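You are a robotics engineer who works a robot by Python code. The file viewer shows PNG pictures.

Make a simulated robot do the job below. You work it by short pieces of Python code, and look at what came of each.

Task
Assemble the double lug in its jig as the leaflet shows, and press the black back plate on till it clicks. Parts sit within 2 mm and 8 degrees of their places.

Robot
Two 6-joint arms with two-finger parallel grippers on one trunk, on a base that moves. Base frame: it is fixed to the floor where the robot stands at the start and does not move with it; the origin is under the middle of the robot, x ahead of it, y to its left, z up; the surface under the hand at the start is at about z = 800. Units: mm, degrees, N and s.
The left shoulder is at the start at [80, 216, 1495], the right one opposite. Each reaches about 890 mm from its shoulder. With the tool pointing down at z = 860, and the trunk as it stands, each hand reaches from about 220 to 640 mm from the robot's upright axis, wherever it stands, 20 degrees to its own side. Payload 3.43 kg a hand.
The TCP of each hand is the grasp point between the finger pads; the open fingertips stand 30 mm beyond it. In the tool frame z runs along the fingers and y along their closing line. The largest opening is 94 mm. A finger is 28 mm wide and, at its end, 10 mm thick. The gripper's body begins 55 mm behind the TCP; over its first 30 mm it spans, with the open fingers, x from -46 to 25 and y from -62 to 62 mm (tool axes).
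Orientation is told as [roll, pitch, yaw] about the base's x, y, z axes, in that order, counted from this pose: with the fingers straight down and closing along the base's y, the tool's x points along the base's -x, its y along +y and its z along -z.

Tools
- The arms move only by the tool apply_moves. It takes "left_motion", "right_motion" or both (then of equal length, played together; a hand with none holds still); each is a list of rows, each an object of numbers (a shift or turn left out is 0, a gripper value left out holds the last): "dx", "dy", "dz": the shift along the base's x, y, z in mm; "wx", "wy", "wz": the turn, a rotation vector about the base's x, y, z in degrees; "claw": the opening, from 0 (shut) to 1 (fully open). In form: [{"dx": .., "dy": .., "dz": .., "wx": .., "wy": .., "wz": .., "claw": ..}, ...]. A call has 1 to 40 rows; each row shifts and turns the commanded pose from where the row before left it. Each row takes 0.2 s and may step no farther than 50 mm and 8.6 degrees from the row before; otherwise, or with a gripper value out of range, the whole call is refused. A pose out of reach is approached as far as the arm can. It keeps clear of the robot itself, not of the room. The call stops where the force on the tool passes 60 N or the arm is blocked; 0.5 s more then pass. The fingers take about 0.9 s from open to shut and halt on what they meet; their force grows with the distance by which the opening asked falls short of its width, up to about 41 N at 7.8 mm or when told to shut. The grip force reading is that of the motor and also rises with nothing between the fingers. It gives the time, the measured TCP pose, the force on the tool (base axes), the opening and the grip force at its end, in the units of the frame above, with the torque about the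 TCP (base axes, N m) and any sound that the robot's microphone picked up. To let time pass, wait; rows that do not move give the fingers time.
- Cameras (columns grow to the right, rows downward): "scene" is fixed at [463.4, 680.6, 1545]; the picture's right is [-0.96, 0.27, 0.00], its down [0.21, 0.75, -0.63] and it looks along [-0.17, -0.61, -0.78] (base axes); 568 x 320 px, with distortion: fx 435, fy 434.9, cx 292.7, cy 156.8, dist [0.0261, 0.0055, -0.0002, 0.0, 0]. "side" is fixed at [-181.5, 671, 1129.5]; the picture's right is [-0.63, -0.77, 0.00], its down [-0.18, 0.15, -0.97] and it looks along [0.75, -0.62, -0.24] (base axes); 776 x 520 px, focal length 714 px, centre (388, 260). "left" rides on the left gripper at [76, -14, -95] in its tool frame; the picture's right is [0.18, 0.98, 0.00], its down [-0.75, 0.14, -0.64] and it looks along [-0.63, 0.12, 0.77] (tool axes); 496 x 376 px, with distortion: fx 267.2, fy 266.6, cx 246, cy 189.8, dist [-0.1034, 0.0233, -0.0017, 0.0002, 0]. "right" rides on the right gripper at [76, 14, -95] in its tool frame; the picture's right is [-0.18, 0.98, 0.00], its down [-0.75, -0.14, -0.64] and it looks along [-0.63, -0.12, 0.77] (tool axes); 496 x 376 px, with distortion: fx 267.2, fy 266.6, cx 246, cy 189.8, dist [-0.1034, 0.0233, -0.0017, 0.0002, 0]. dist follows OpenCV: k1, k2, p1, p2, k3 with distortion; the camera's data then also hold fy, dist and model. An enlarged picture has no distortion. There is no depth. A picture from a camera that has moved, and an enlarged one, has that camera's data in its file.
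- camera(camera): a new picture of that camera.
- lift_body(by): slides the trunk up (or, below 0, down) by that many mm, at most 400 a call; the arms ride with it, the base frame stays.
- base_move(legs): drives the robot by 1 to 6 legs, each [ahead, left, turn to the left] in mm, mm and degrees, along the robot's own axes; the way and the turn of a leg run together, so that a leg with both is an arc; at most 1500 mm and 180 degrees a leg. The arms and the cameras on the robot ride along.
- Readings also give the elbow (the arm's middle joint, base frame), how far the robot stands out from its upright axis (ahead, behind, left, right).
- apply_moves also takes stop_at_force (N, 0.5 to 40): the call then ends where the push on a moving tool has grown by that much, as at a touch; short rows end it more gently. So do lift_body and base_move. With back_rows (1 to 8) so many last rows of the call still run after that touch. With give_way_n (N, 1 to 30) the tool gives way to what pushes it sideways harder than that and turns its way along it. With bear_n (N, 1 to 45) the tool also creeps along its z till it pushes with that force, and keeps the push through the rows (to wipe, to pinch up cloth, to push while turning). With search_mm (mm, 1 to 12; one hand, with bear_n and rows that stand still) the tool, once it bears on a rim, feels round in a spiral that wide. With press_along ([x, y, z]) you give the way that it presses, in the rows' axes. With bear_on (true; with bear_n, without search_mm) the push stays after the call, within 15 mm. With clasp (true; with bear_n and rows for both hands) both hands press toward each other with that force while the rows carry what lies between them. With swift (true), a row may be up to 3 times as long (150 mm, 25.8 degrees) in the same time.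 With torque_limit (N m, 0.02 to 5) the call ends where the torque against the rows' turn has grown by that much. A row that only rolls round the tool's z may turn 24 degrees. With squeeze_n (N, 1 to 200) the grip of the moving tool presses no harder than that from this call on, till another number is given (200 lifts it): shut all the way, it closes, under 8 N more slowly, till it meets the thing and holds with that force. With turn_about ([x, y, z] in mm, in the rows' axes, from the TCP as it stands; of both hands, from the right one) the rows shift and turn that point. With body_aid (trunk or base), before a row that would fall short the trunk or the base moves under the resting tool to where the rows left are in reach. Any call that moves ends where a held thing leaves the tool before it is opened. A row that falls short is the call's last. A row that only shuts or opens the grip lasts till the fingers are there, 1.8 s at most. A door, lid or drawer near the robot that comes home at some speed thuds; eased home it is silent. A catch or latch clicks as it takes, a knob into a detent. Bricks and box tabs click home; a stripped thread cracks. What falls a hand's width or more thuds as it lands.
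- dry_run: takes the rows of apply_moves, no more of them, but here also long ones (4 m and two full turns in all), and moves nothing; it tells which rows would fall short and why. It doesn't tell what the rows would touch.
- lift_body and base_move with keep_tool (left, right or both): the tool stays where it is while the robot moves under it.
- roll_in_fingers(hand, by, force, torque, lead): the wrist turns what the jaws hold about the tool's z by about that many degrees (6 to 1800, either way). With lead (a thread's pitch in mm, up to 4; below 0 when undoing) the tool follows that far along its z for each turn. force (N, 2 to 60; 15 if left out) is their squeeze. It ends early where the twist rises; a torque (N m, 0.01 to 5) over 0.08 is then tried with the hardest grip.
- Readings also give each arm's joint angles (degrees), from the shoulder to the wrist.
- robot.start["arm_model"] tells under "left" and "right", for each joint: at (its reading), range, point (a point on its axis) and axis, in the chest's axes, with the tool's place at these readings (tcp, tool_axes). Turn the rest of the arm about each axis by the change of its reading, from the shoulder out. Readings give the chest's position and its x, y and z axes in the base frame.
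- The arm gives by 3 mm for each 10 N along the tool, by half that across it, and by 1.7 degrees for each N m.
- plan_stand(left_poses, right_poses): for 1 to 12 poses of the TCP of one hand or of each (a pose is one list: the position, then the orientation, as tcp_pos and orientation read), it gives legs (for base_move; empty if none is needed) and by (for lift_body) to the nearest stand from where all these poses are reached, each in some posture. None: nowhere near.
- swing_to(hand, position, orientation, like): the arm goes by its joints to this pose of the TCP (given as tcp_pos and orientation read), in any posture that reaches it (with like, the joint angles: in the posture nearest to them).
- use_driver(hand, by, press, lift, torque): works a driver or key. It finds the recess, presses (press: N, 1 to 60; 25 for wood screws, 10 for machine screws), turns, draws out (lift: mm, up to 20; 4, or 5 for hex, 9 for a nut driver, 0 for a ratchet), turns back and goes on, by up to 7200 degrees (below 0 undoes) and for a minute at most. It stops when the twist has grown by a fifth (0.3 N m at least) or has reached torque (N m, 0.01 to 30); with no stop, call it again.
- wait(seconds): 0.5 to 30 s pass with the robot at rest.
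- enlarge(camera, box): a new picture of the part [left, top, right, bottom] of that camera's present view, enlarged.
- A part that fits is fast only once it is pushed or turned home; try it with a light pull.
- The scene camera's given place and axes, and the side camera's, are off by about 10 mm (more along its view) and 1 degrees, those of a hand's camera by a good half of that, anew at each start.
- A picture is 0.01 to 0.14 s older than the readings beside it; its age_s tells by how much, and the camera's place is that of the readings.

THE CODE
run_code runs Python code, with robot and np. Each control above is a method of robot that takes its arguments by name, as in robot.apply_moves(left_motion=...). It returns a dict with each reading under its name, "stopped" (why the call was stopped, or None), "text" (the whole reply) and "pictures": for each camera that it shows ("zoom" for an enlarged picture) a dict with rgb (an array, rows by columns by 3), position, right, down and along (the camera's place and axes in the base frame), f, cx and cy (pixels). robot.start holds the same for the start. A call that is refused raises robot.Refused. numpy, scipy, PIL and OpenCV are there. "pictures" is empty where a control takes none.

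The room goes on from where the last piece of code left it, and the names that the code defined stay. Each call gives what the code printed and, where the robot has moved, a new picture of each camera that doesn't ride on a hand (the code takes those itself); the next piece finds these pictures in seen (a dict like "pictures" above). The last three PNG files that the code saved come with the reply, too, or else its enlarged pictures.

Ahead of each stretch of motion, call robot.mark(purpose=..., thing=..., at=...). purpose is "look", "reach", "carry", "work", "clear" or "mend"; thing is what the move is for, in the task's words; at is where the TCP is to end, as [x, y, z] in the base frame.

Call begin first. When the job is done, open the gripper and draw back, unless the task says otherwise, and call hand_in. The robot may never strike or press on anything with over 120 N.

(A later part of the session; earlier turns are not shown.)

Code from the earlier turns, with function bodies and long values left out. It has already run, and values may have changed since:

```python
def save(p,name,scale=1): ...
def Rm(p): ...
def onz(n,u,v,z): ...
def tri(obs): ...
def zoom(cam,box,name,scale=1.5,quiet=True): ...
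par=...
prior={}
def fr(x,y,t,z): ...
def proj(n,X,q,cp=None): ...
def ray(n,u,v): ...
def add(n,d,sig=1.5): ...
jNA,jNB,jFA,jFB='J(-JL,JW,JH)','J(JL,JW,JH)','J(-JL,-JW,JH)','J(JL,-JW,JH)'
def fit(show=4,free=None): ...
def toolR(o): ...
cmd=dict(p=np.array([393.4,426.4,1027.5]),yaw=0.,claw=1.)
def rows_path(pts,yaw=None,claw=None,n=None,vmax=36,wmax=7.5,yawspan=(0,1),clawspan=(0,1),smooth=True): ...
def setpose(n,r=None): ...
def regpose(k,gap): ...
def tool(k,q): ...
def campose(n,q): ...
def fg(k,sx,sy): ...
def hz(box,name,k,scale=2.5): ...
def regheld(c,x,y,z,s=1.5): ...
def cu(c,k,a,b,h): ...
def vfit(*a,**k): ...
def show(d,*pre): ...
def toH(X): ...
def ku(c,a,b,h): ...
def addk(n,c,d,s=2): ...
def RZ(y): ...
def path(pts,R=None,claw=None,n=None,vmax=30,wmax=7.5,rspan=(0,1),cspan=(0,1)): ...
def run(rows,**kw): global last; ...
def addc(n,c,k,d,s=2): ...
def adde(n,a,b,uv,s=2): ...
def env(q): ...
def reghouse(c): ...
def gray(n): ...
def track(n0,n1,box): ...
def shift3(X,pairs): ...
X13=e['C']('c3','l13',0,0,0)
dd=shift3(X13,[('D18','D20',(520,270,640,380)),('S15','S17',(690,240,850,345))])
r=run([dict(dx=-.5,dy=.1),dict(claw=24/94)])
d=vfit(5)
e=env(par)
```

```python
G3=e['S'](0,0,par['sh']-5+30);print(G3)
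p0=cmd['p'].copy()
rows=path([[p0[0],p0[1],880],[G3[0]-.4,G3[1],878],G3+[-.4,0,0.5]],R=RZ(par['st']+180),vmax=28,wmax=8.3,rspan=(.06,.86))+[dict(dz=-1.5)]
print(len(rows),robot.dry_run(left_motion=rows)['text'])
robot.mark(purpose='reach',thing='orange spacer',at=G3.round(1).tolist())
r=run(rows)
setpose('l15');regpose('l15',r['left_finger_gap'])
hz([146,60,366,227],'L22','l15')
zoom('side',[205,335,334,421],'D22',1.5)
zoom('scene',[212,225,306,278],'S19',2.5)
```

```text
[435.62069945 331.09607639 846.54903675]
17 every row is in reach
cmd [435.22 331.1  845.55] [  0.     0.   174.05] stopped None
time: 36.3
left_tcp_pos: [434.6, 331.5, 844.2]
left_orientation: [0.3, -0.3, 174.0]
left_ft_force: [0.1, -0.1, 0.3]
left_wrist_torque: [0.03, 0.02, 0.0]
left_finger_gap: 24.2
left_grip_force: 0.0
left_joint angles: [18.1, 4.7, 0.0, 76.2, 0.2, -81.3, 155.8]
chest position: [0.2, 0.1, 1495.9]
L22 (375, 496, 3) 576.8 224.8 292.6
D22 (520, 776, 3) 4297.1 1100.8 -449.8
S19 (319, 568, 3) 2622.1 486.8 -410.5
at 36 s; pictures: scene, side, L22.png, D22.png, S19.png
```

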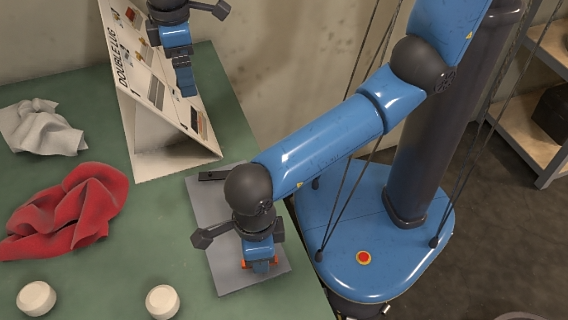

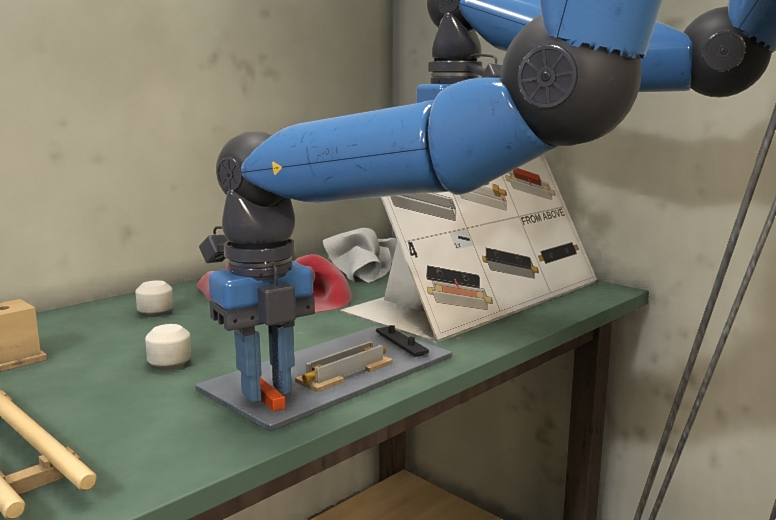

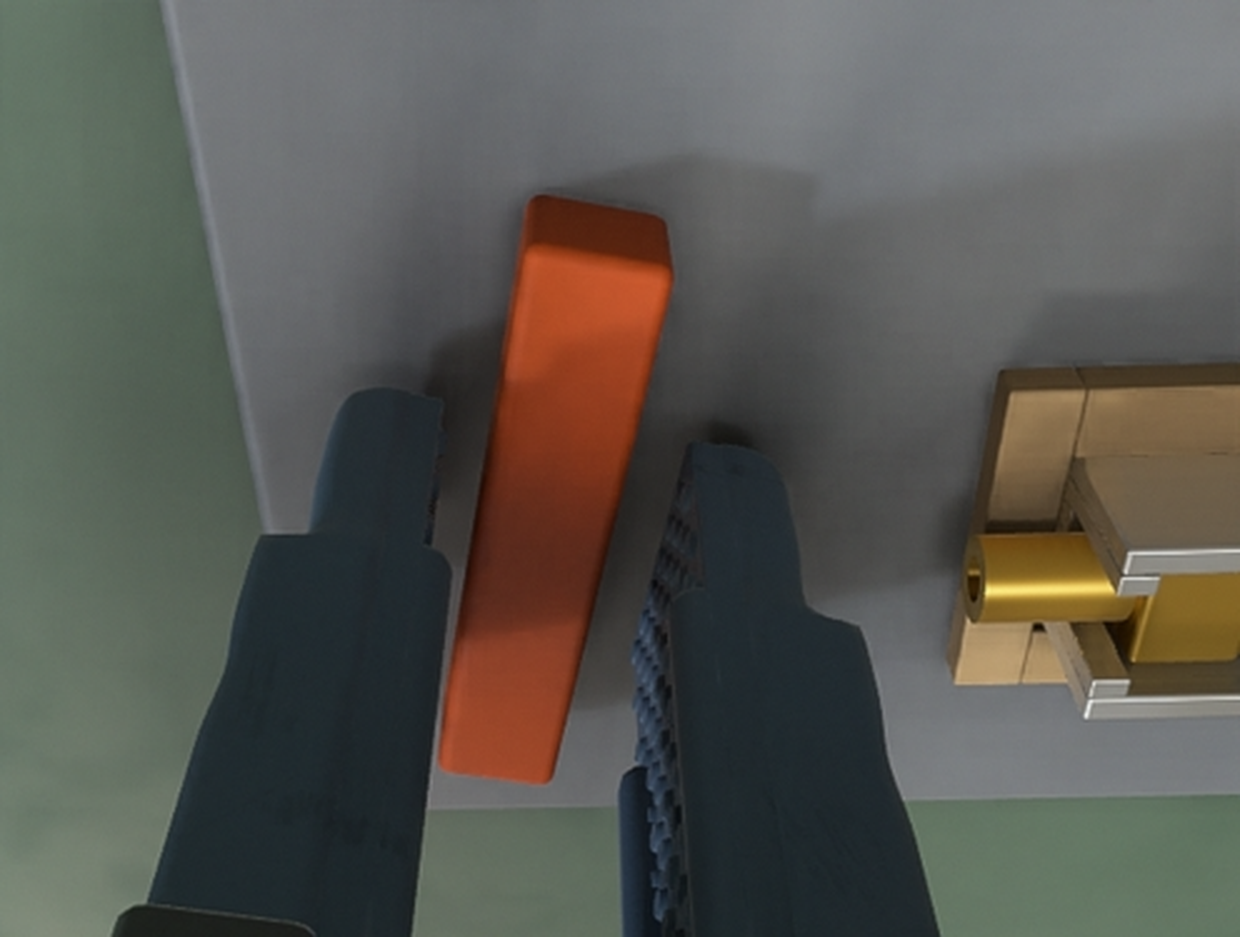

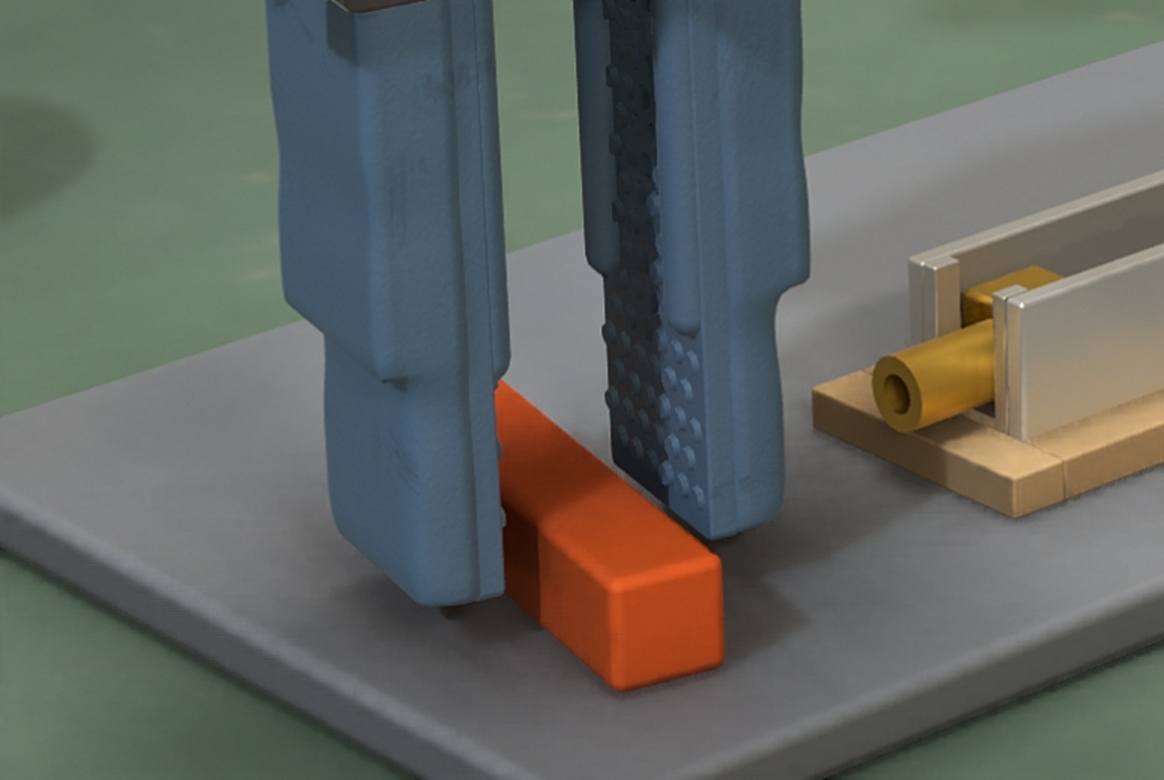

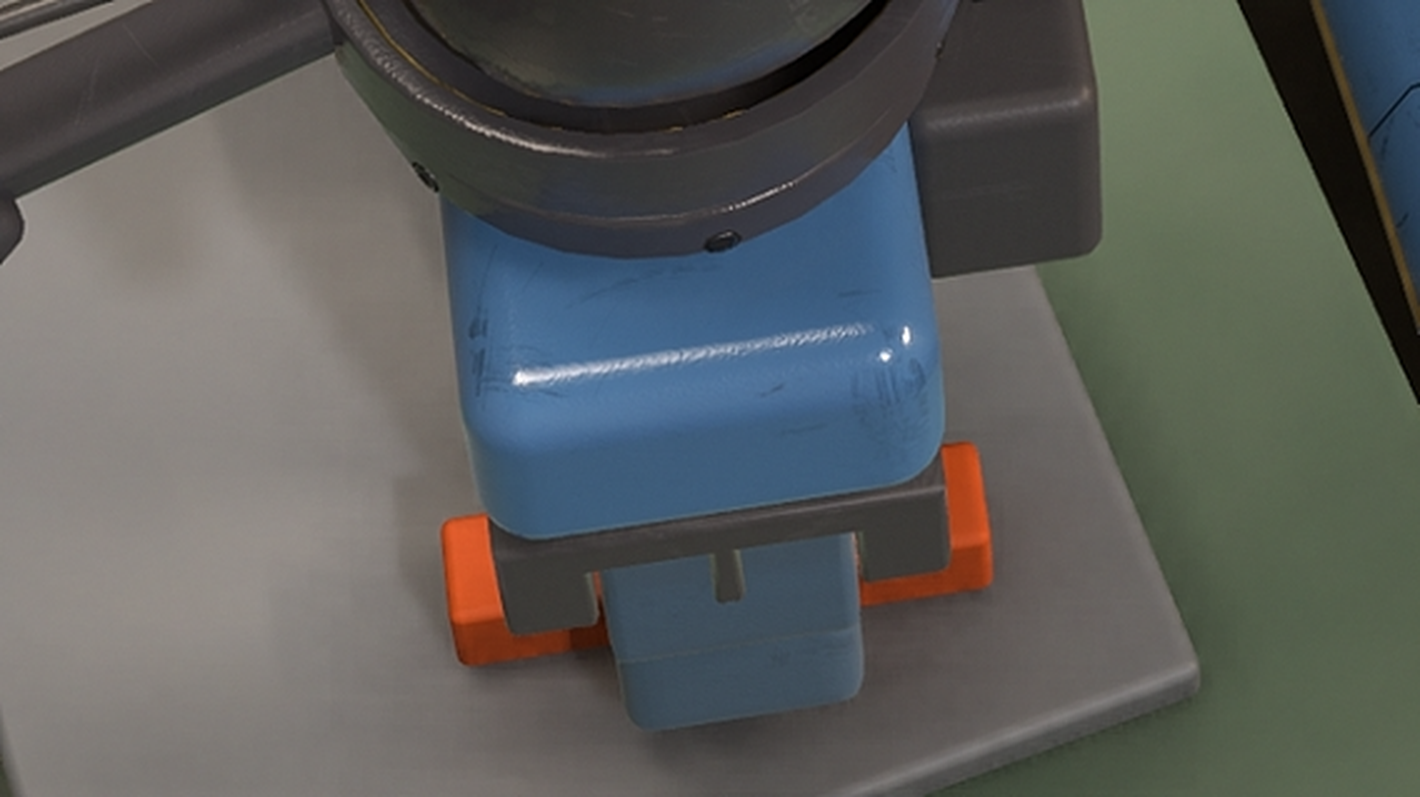

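```python
add('L22',{'S(sl,sw,0)':(530,192),'S(sl,-sw,0)':(666,217),'S(sl,sw,sh)':(521,241),'S(sl,-sw,sh)':(675,269),'S(-sl,sw,sh)':(438,772),'S(-sl,-sw,sh)':(552,786),fg('l15',1,-1):(444,400),fg('l15',1,1):(690,442),
 jFB:(1008,390),jNB:(954,686),'J(JL,-JW,0)':(999,369),"HN('n2',HL,-HW,HH)":(1127,550),"HN('n2',HL,HW,HH)":(1085,720)},2)
add('D22',{fg('l15',-1,-1):(505,595),fg('l15',-1,1):(711,541),fg('l15',1,1):(612,462)},2)
d=vfit(4);show(d,'z0','l15','sl','sw','sh','sx','sy','st','f')
e=env(par);t,Rt=tool('l15',par);print(t,Rt.T@(e['S'](0,0,par['sh'])-t))
```

```text
rms 0.6250320607242663
S1 I2(-cl,cw,ch) [-2.3  3.3]
R1 I1(cl,cw,ch) [ 2.2 -3.7]
R1 I1(cl,-cw,ch) [-7.1 -3.6]
R1 I1(cl,-cw,0) [-0.2 -5. ]
S8 K('m1',pe,0,0) [ 2.4 -4.1]
L7 K('m1',-1*cl,1*cw,1*ch/2) [ 3.8 -2.2]
R2 K('m1',-1*cl,-1*cw,-1*ch/2) [-3.6  2.4]
R2 K('m1',-1*cl,-1*cw,1*ch/2) [-4.   2.3]
L13 C('c2','l8',1*cl,1*cw,1*ch/2) [5.4 0.2]
L15 K('m3',-1*cl,1*cw,1*ch/2) [ 1.8 -3.9]
L16 I2(cl,cw,0) [4.  0.7]
L22 S(sl,sw,sh) [5.8 2.9]

z0=808.23(0.36), sx=435.62(0.21), sy=331.15(0.21), st=-5.91(0.13), sl=32.72(0.09), sw=6.74(0.06), sh=13.10(0.14), fw=13.63(0.06), fo=0.83(0.06), ft=30.07(0.30), l15_0=-0.06(0.23), l15_1=-0.72(0.23), l15_2=0.77(0.22), l15_3=-0.04(0.13), l15_4=-0.07(0.14), l15_5=-0.11(0.11), l15g=12.05(0.09)
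[434.53754036 330.783104   844.96973653] [ 1.13309978 -0.61846718 23.63767932]
at 36 s; pictures: none, as the robot has not moved
```

```python
r=run([dict(dz=.8,claw=20/94),dict(claw=0)],squeeze_n=20)
setpose('l16');regpose('l16',r['left_finger_gap'])
hz([146,60,366,227],'L23','l16')
assert 12.3<r['left_finger_gap']<14.3 and r['left_tcp_pos'][2]<847.6
C3=e['H'](-0.9+1.1,-.25,par['HH']+30.6);print(C3)
robot.mark(purpose='carry',thing='orange spacer',at=C3.round(1).tolist())
p0=cmd['p'].copy()
rows=path([[p0[0],p0[1],886],[C3[0],C3[1],886],[C3[0],C3[1],873]],R=RZ(95.9),vmax=22,wmax=8.3,rspan=(.12,.88))+[dict(dz=-1.5)]
r=run(rows)
setpose('l17');regpose('l17',r['left_finger_gap'])
hz([176,20,356,156],'L24','l17')
zoom('side',[285,310,414,396],'D24',1.5)
zoom('scene',[198,190,292,243],'S20',2.5)
```

```text
cmd [435.22 331.1  846.35] [  0.     0.   174.05] stopped None
time: 37.9
left_tcp_pos: [435.2, 331.1, 846.5]
left_orientation: [0.3, -0.4, 174.0]
left_ft_force: [0.0, 0.5, -0.5]
left_wrist_torque: [0.0, 0.03, 0.01]
left_finger_gap: 13.0
left_grip_force: 18.6
left_joint angles: [18.0, 4.6, 0.0, 76.7, 0.2, -81.7, 155.9]
chest position: [0.2, 0.0, 1495.9]
L23 (375, 496, 3) 576.8 224.8 292.6
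[440.95945565 224.15288353 860.87472846]
cmd [440.96 224.15 871.5 ] [ 0.   0.  95.9] stopped None
time: 41.9
left_tcp_pos: [441.6, 225.3, 872.0]
left_orientation: [0.2, 0.1, 95.8]
left_ft_force: [0.3, 0.2, -0.1]
left_wrist_torque: [-0.02, 0.01, 0.03]
left_finger_gap: 13.0
left_grip_force: 19.0
left_joint angles: [1.5, 1.7, 0.0, 84.7, 0.1, -86.5, 94.2]
chest position: [0.2, 0.0, 1496.0]
L24 (375, 496, 3) 687.5 192.7 462.3
D24 (520, 776, 3) 4297.1 619.6 -299.4
S20 (319, 568, 3) 2622.1 571.0 -200.1
at 42 s; pictures: scene, side, L24.png, D24.png, S20.png
```

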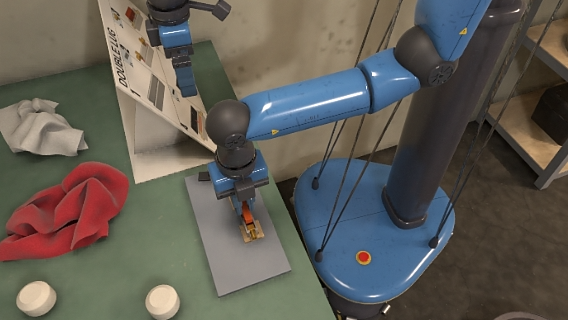

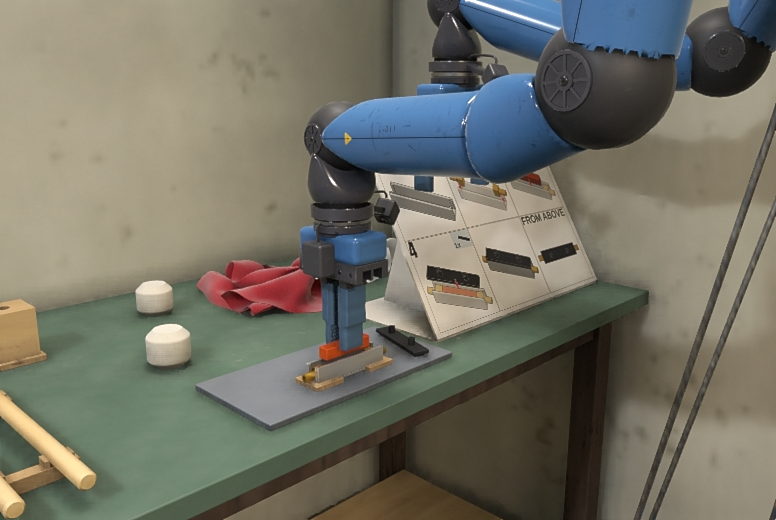

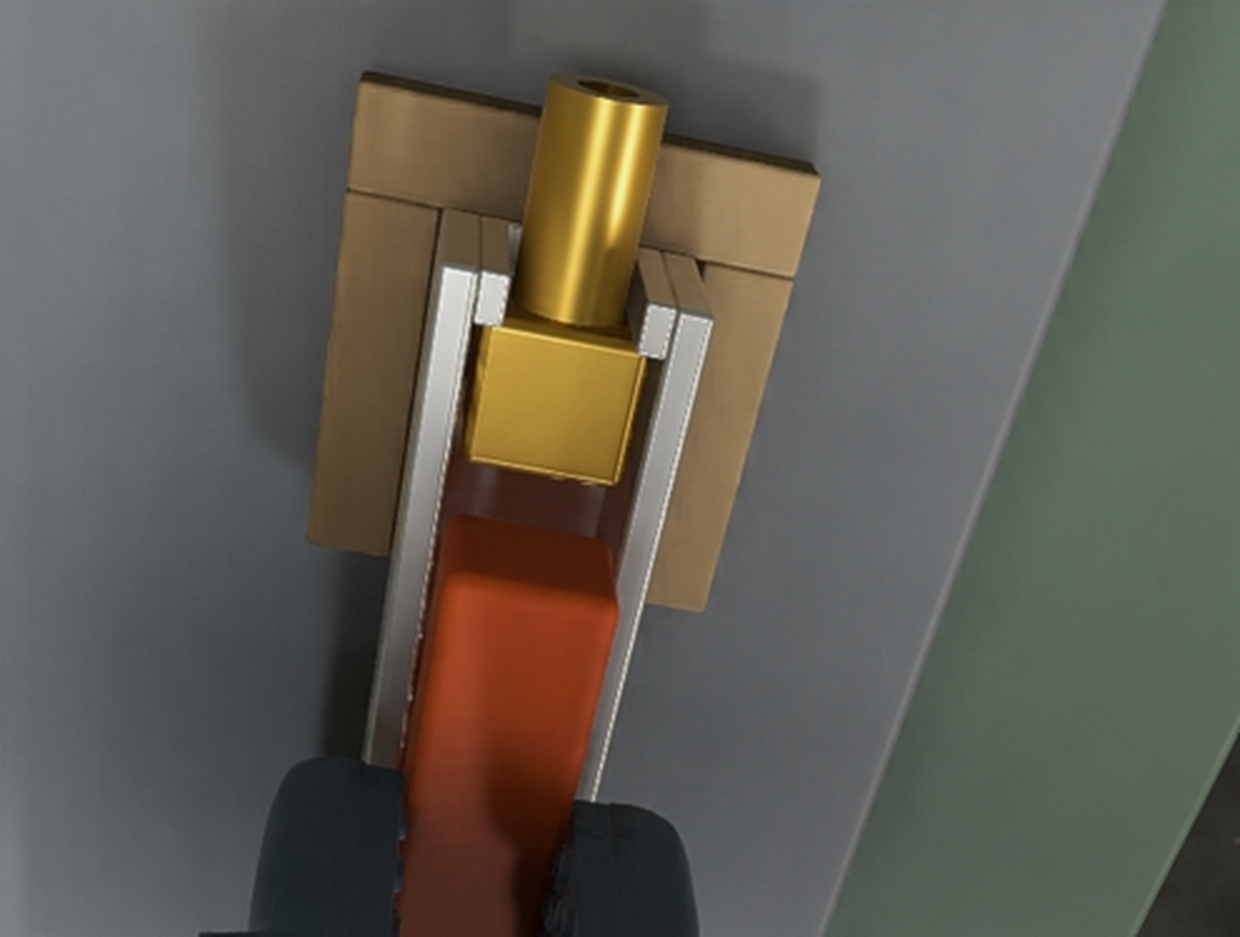

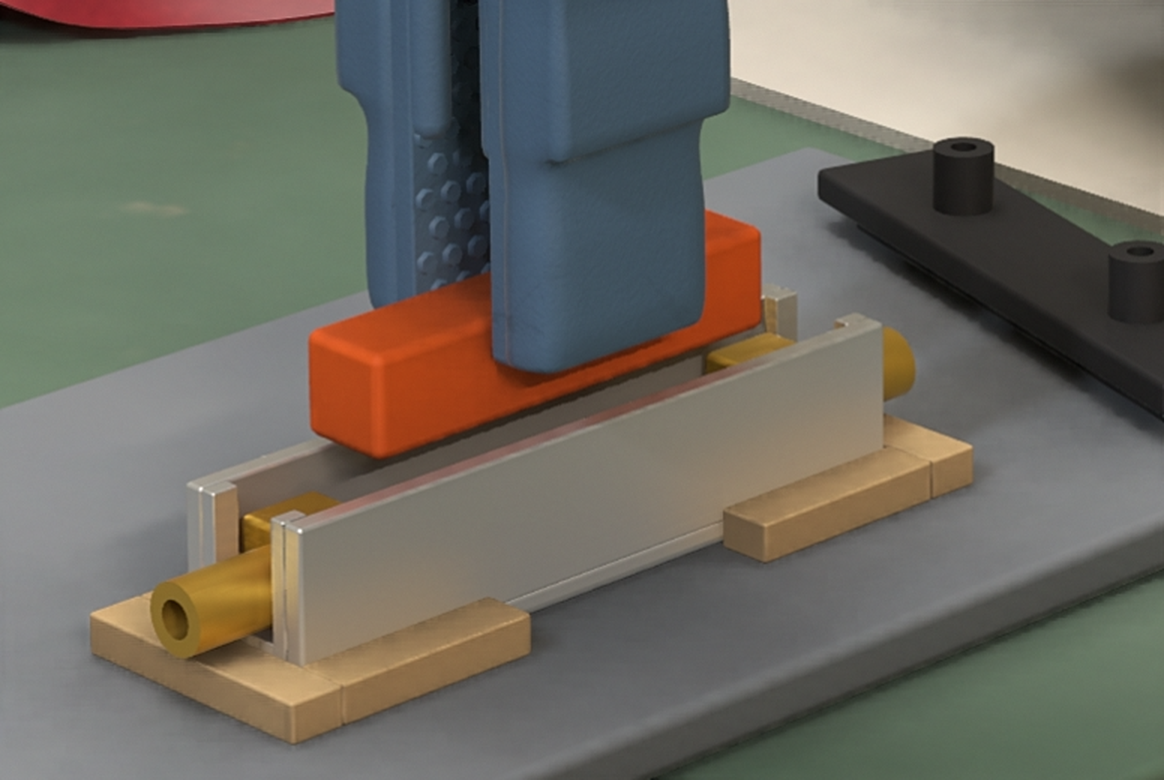

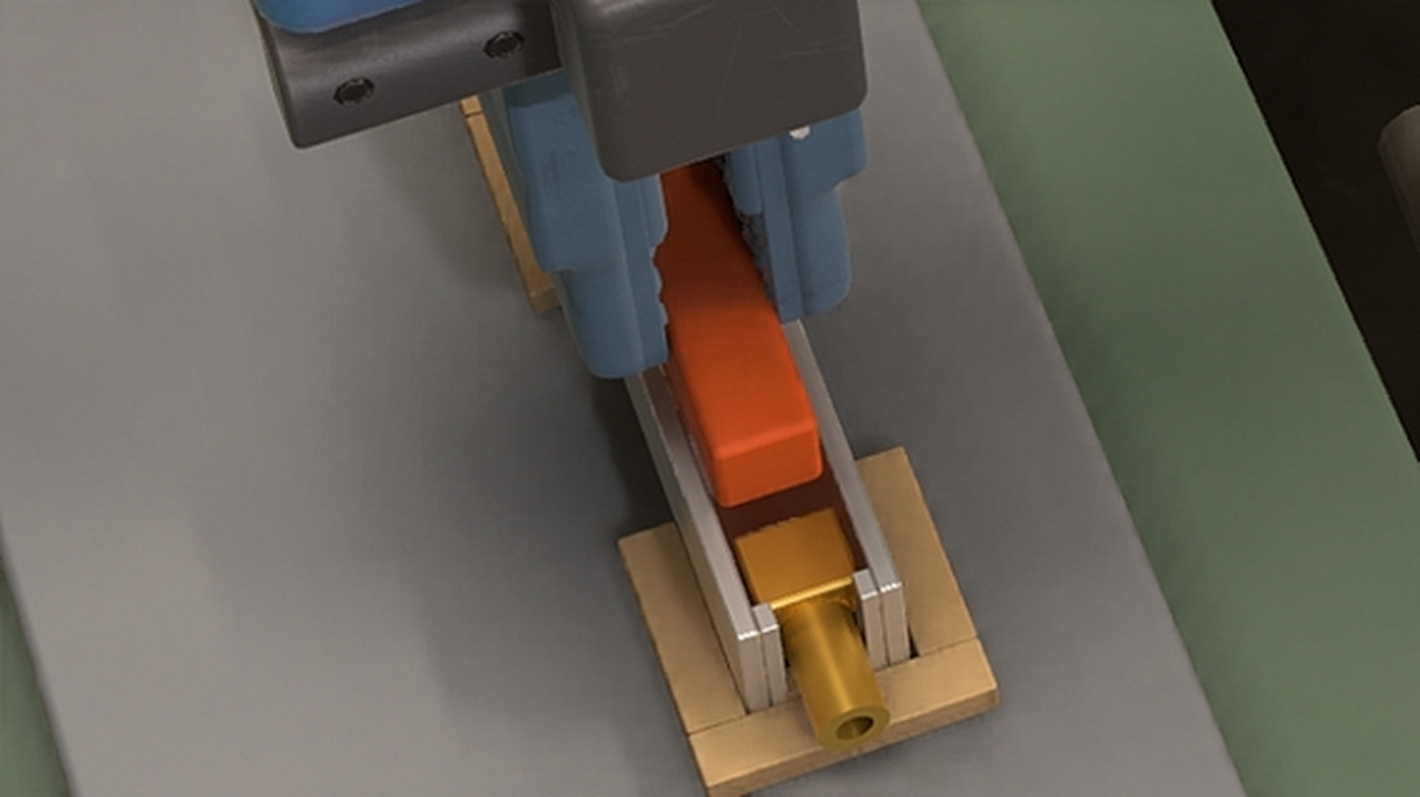

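```python
regheld('c4',1,0,31.6,1.0);prior['c4y']=(0,.15);prior['c4a']=(0,.3);prior['c4c']=(0,.3)
def su(k,a,b,h): return f"C('c4','{k}',{a}*sl,{b}*sw,{h}*sh/2)"
add('L24',{'J(-JL,-JW,JH)':(359,80),'J(-JL,JW,JH)':(822,177),'J(-JE,-JW,JH)':(306,543),'J(-JE,JW,JH)':(705,613),fg('l17',1,-1):(405,770),fg('l17',1,1):(575,798),
 "HN('n2',-HL,-HW,HH)":(439,264),"HN('n2',-HL,HW,HH)":(715,319),"HN('n2',-HL,SW,HH)":(645,303),"HN('n2',-HL,-SW,HH)":(510,277),
 su('l17',-1,-1,-1):(452,514),su('l17',-1,1,-1):(609,541),su('l17',-1,1,1):(621,603),su('l17',-1,-1,1):(446,571)},2)
addk('L24','m4',{'p':(608,90),(-1,1,1):(465,459),(-1,-1,1):(619,488)},2)
add('D24',{su('l17',1,-1,1):(308,333),su('l17',1,1,1):(379,359),su('l17',1,-1,-1):(310,433),su('l17',1,1,-1):(381,461),su('l17',-1,1,1):(760,228),su('l17',-1,1,-1):(761,325),fg('l17',-1,1):(494,361)},2)
add('S20',{su('l17',1,-1,1):(713,455),su('l17',1,1,1):(817,421),su('l17',1,-1,-1):(722,509),su('l17',1,1,-1):(824,474),fg('l17',-1,1):(779,324),fg('l17',-1,-1):(668,361),"T('l17',-kx,-k2,kz)":(354,92),"T('l17',-kx,-k1,kz)":(503,45)},2)
d=vfit(5);show(d,'c4','z0','l17','sl','sw','sh','n2')
e=env(par)
for m in ('m4','m5'): print(m,toH(e['K'](m,-par['cl'],0,par['ch']/2)).round(2))
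for s in (-1,0,1): print(toH(e['C']('c4','l17',s*par['sl'],0,-par['sh']/2)).round(2))
print('tip',toH(e['T']('l17',0,0,30)))
X17=e['C']('c4','l17',0,0,-par['sh']/2)
```

```text
rms 0.6243285512391873
R1 I1(cl,-cw,ch) [-7.1 -3.7]
L13 C('c2','l8',1*cl,1*cw,1*ch/2) [5.4 0.3]
L22 S(sl,sw,sh) [5.8 3.3]

z0=808.27(0.35), sl=32.64(0.08), sw=6.73(0.04), sh=13.11(0.11), n2u=-0.36(0.10), n2v=-0.27(0.09), n2t=0.04(0.09), l17_0=-0.08(0.18), l17_1=-0.52(0.18), l17_2=-0.34(0.22), l17_3=-0.05(0.10), l17_4=0.05(0.09), l17_5=-0.01(0.10), l17g=6.57(0.10), c4x=0.72(0.11), c4y=-0.01(0.08), c4z=31.68(0.35), c4a=-0.03(0.26), c4b=-0.02(0.21), c4c=-0.25(0.14)
m4 [-34.41   0.12  17.42]
m5 [32.69 -0.15 17.4 ]
[-32.75  -0.67  25.24]
[-0.11 -0.69 25.16]
[32.54 -0.7  25.09]
tip [ 0.63591174 -0.72300936 33.39682252]
at 42 s; pictures: none, as the robot has not moved
```

```python
r=run([dict(dx=-.4,dy=-.5,dz=-1.8),dict(dz=-2.4),dict(dz=-1.8)],stop_at_force=4)
zoom('side',[285,310,414,396],'D25',1.5)
zoom('scene',[198,190,292,243],'S21',2.5)
dd=shift3(X17,[('D24','D25',(390,130,600,300)),('S20','S21',(630,180,840,300))]);print(dd,toH(X17+dd))
```

```text
cmd [440.56 223.65 865.5 ] [ 0.   0.  95.9] stopped None
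time: 42.9
left_tcp_pos: [439.9, 223.4, 864.2]
left_orientation: [0.2, 0.1, 95.8]
left_ft_force: [0.6, -0.7, 0.1]
left_wrist_torque: [0.01, -0.01, -0.02]
left_finger_gap: 13.0
left_grip_force: 17.7
left_joint angles: [1.3, 1.8, 0.0, 83.3, 0.1, -85.3, 94.4]
chest position: [0.3, 0.0, 1495.9]
D25 (520, 776, 3) 4297.1 619.6 -299.4
S21 (319, 568, 3) 2622.1 571.0 -200.1
match [0.99, 0.99] res [-0.4  0.3  0.  -0.5]
[-0.63253805 -1.10109836 -6.99491055] [-1.13564804  0.05693006 18.16869186]
at 43 s; pictures: scene, side, D25.png, S21.png
```

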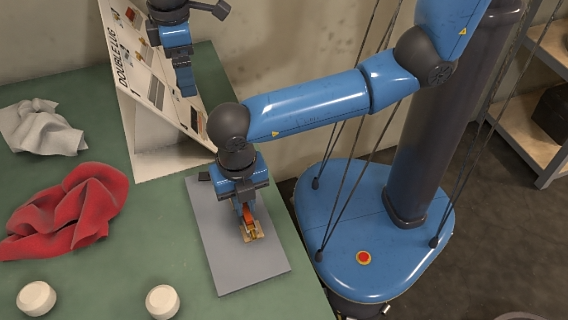

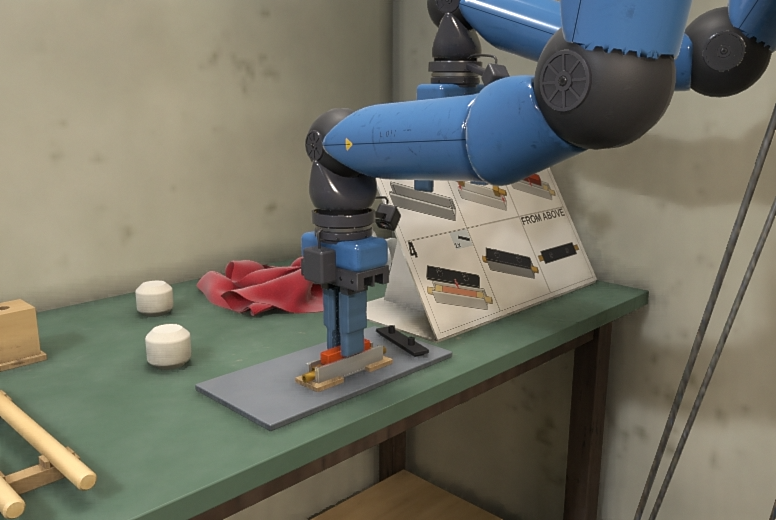

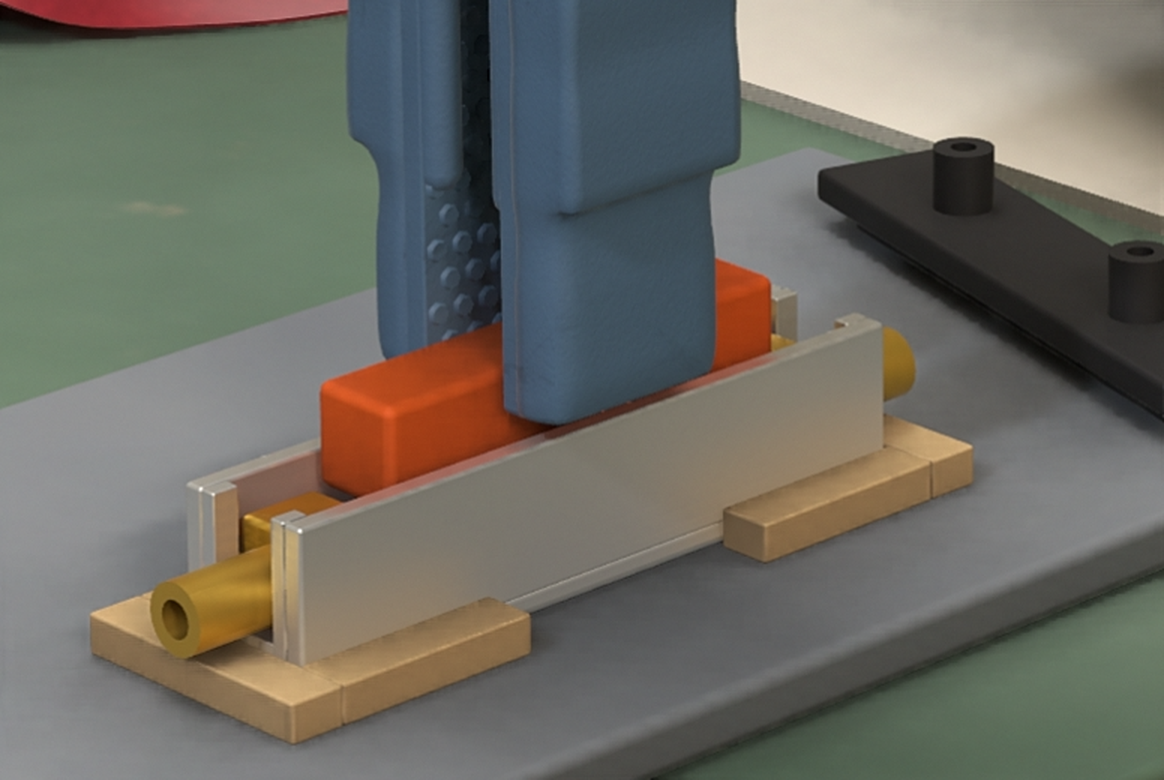

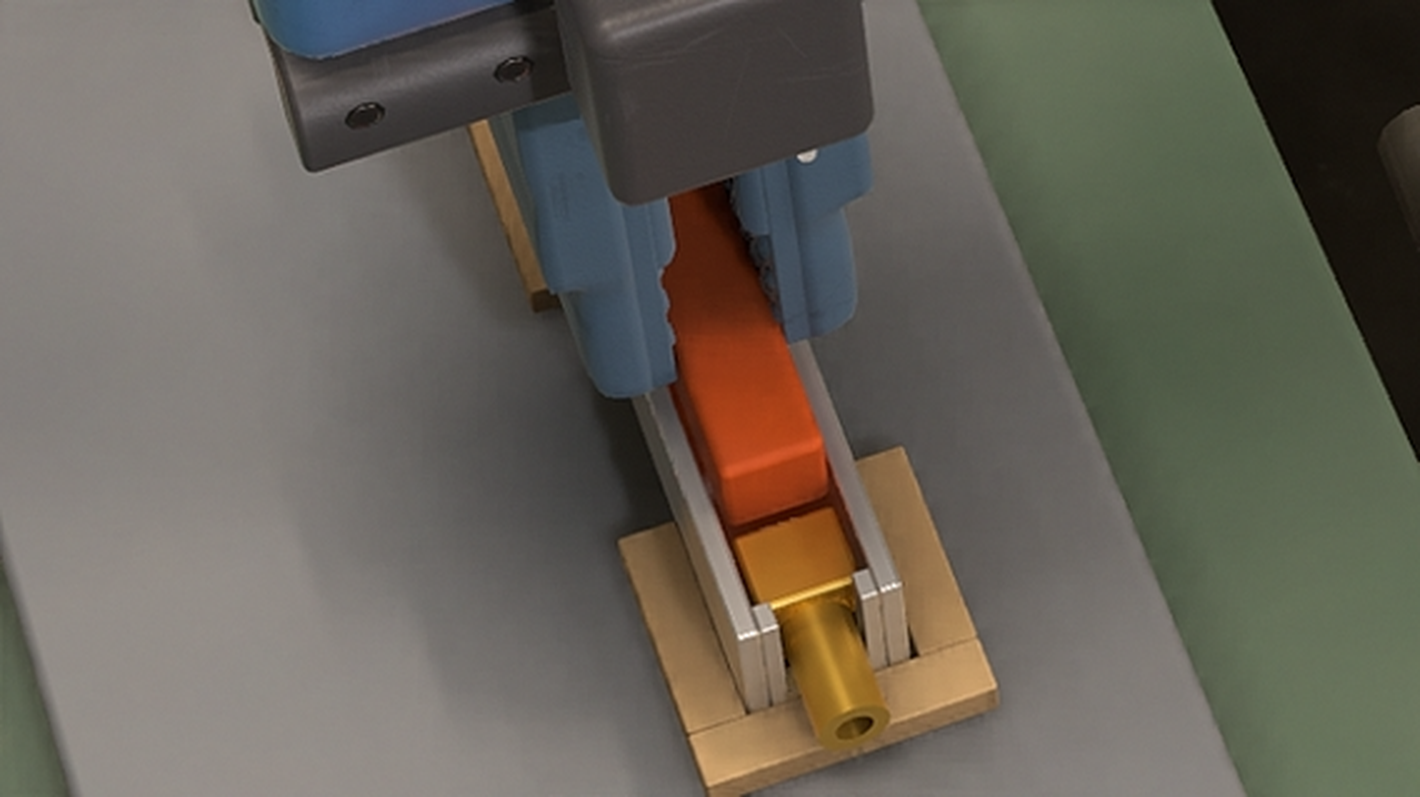

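```python
r=run([dict(dz=-2.2),dict(dy=.2,dz=-1.7)],stop_at_force=4)
zoom('side',[285,310,414,396],'D26',1.5)
zoom('scene',[198,190,292,243],'S22',2.5)
dd=shift3(X17,[('D24','D26',(390,130,600,300)),('S20','S22',(630,180,840,300))]);print(dd,toH(X17+dd))
```

```text
cmd [440.56 223.85 861.6 ] [ 0.   0.  95.9] stopped None
time: 43.6
left_tcp_pos: [441.0, 223.5, 861.5]
left_orientation: [0.2, 0.1, 95.8]
left_ft_force: [-0.4, -0.5, -0.4]
left_wrist_torque: [-0.01, -0.01, -0.01]
left_finger_gap: 13.0
left_grip_force: 18.7
left_joint angles: [1.3, 1.8, 0.0, 82.8, 0.2, -84.8, 94.4]
chest position: [0.1, -0.1, 1496.0]
D26 (520, 776, 3) 4297.1 619.6 -299.4
S22 (319, 568, 3) 2622.1 571.0 -200.1
match [0.99, 0.99] res [-0.5  0.3  0.1 -0.6]
[-1.12884819 -1.26859407 -9.91483099] [-1.24973661  0.56816617 15.24877143]
at 44 s; pictures: scene, side, D26.png, S22.png
```

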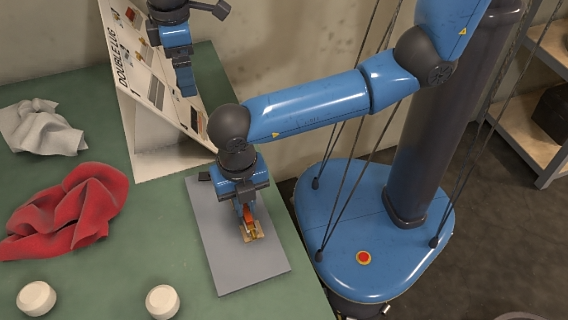

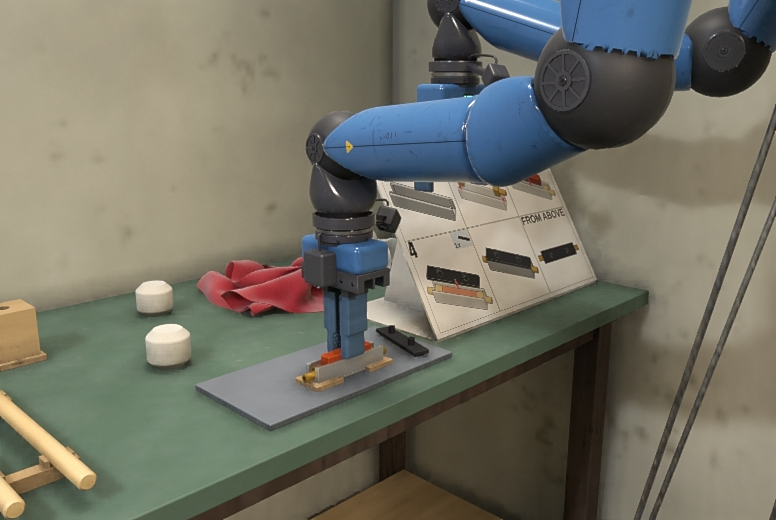

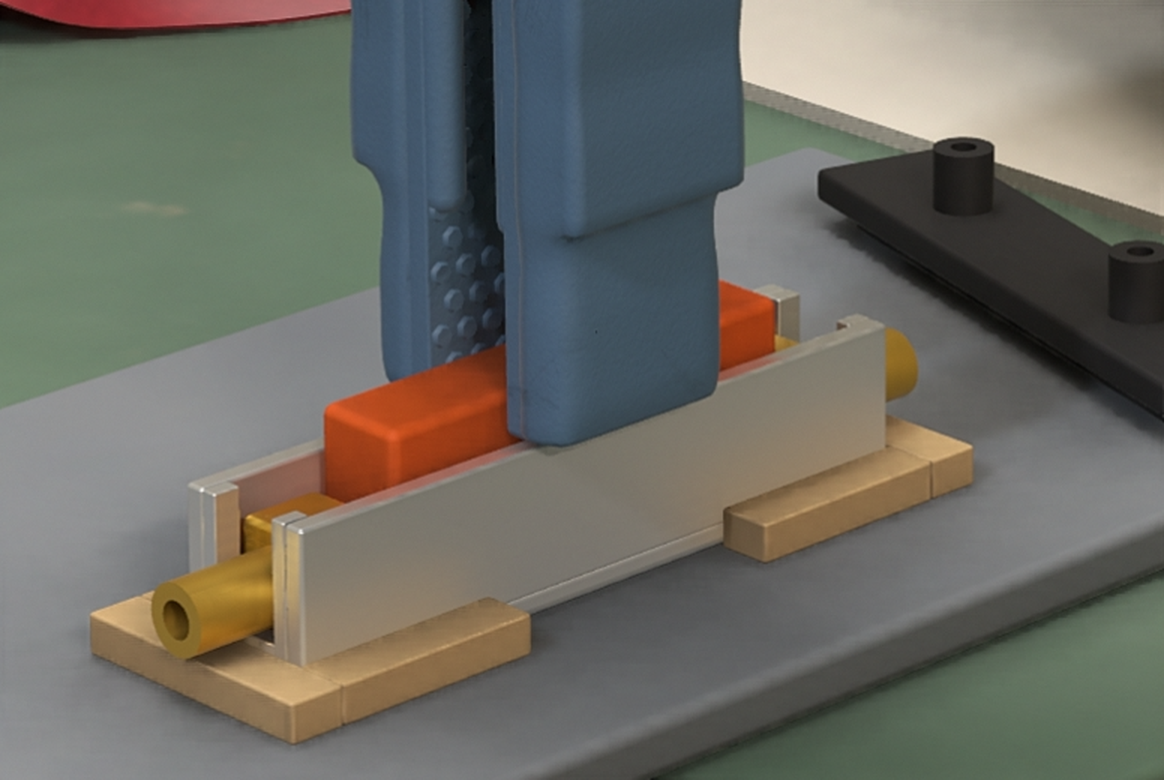

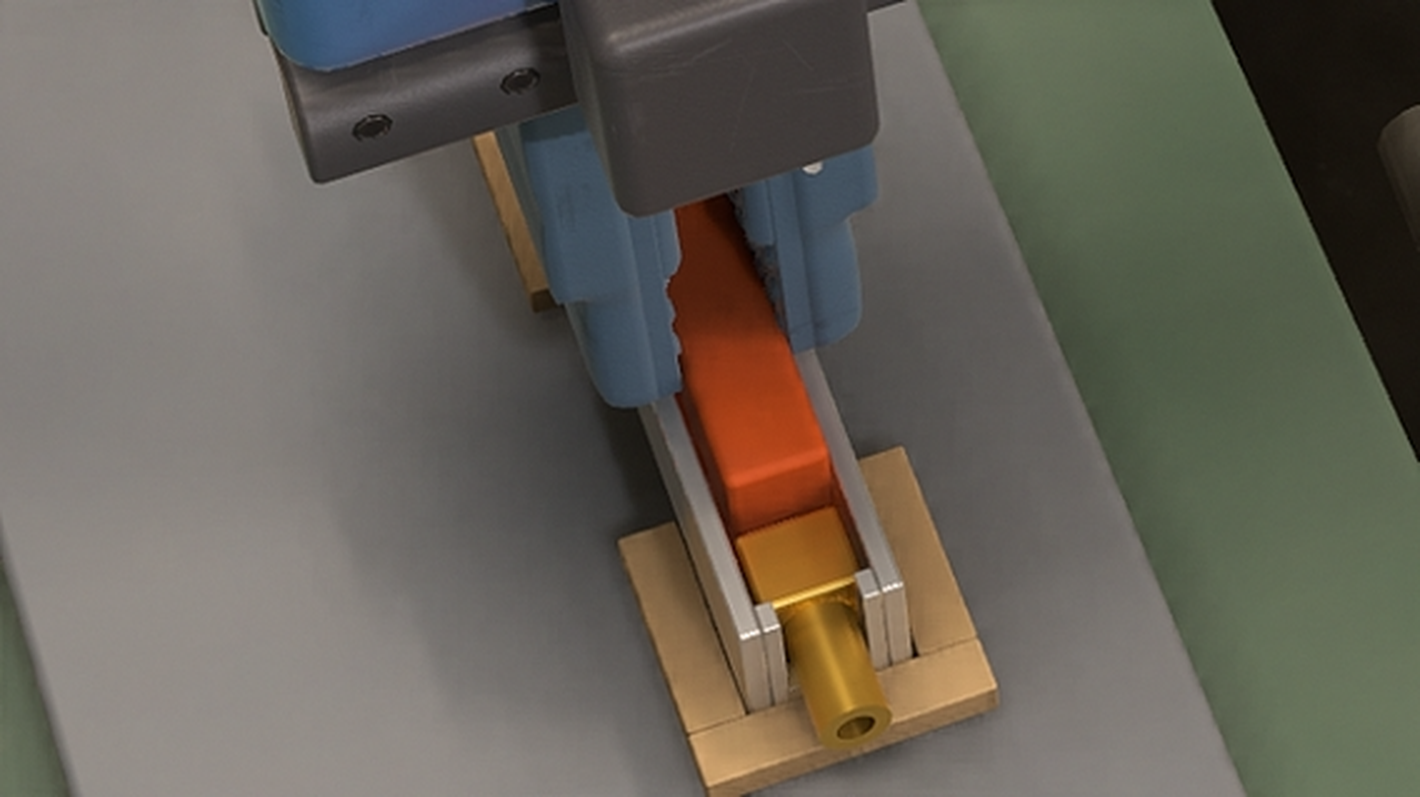

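```python
robot.mark(purpose='clear',thing='orange spacer',at=cmd['p'].round(1).tolist())
r=run([dict(dx=.4,dy=.2,dz=-.6),dict(claw=32/94)])
setpose('l18');regpose('l18',r['left_finger_gap'])
hz([106,20,406,247],'L27','l18')
zoom('side',[285,310,414,396],'D27',1.5)
zoom('scene',[198,190,292,243],'S23',2.5)
```

```text
cmd [440.96 224.05 861.  ] [ 0.   0.  95.9] stopped None
time: 44.6
left_tcp_pos: [441.4, 223.7, 861.0]
left_orientation: [0.2, 0.1, 95.8]
left_ft_force: [0.8, 0.4, 0.3]
left_wrist_torque: [-0.01, -0.01, 0.0]
left_finger_gap: 32.0
left_grip_force: 0.0
left_joint angles: [1.3, 1.9, 0.0, 82.6, 0.1, -84.7, 94.4]
chest position: [0.3, 0.0, 1495.9]
L27 (375, 496, 3) 412.0 230.6 282.1
D27 (520, 776, 3) 4297.1 619.6 -299.4
S23 (319, 568, 3) 2622.1 571.0 -200.1
at 45 s; pictures: scene, side, L27.png, D27.png, S23.png
```

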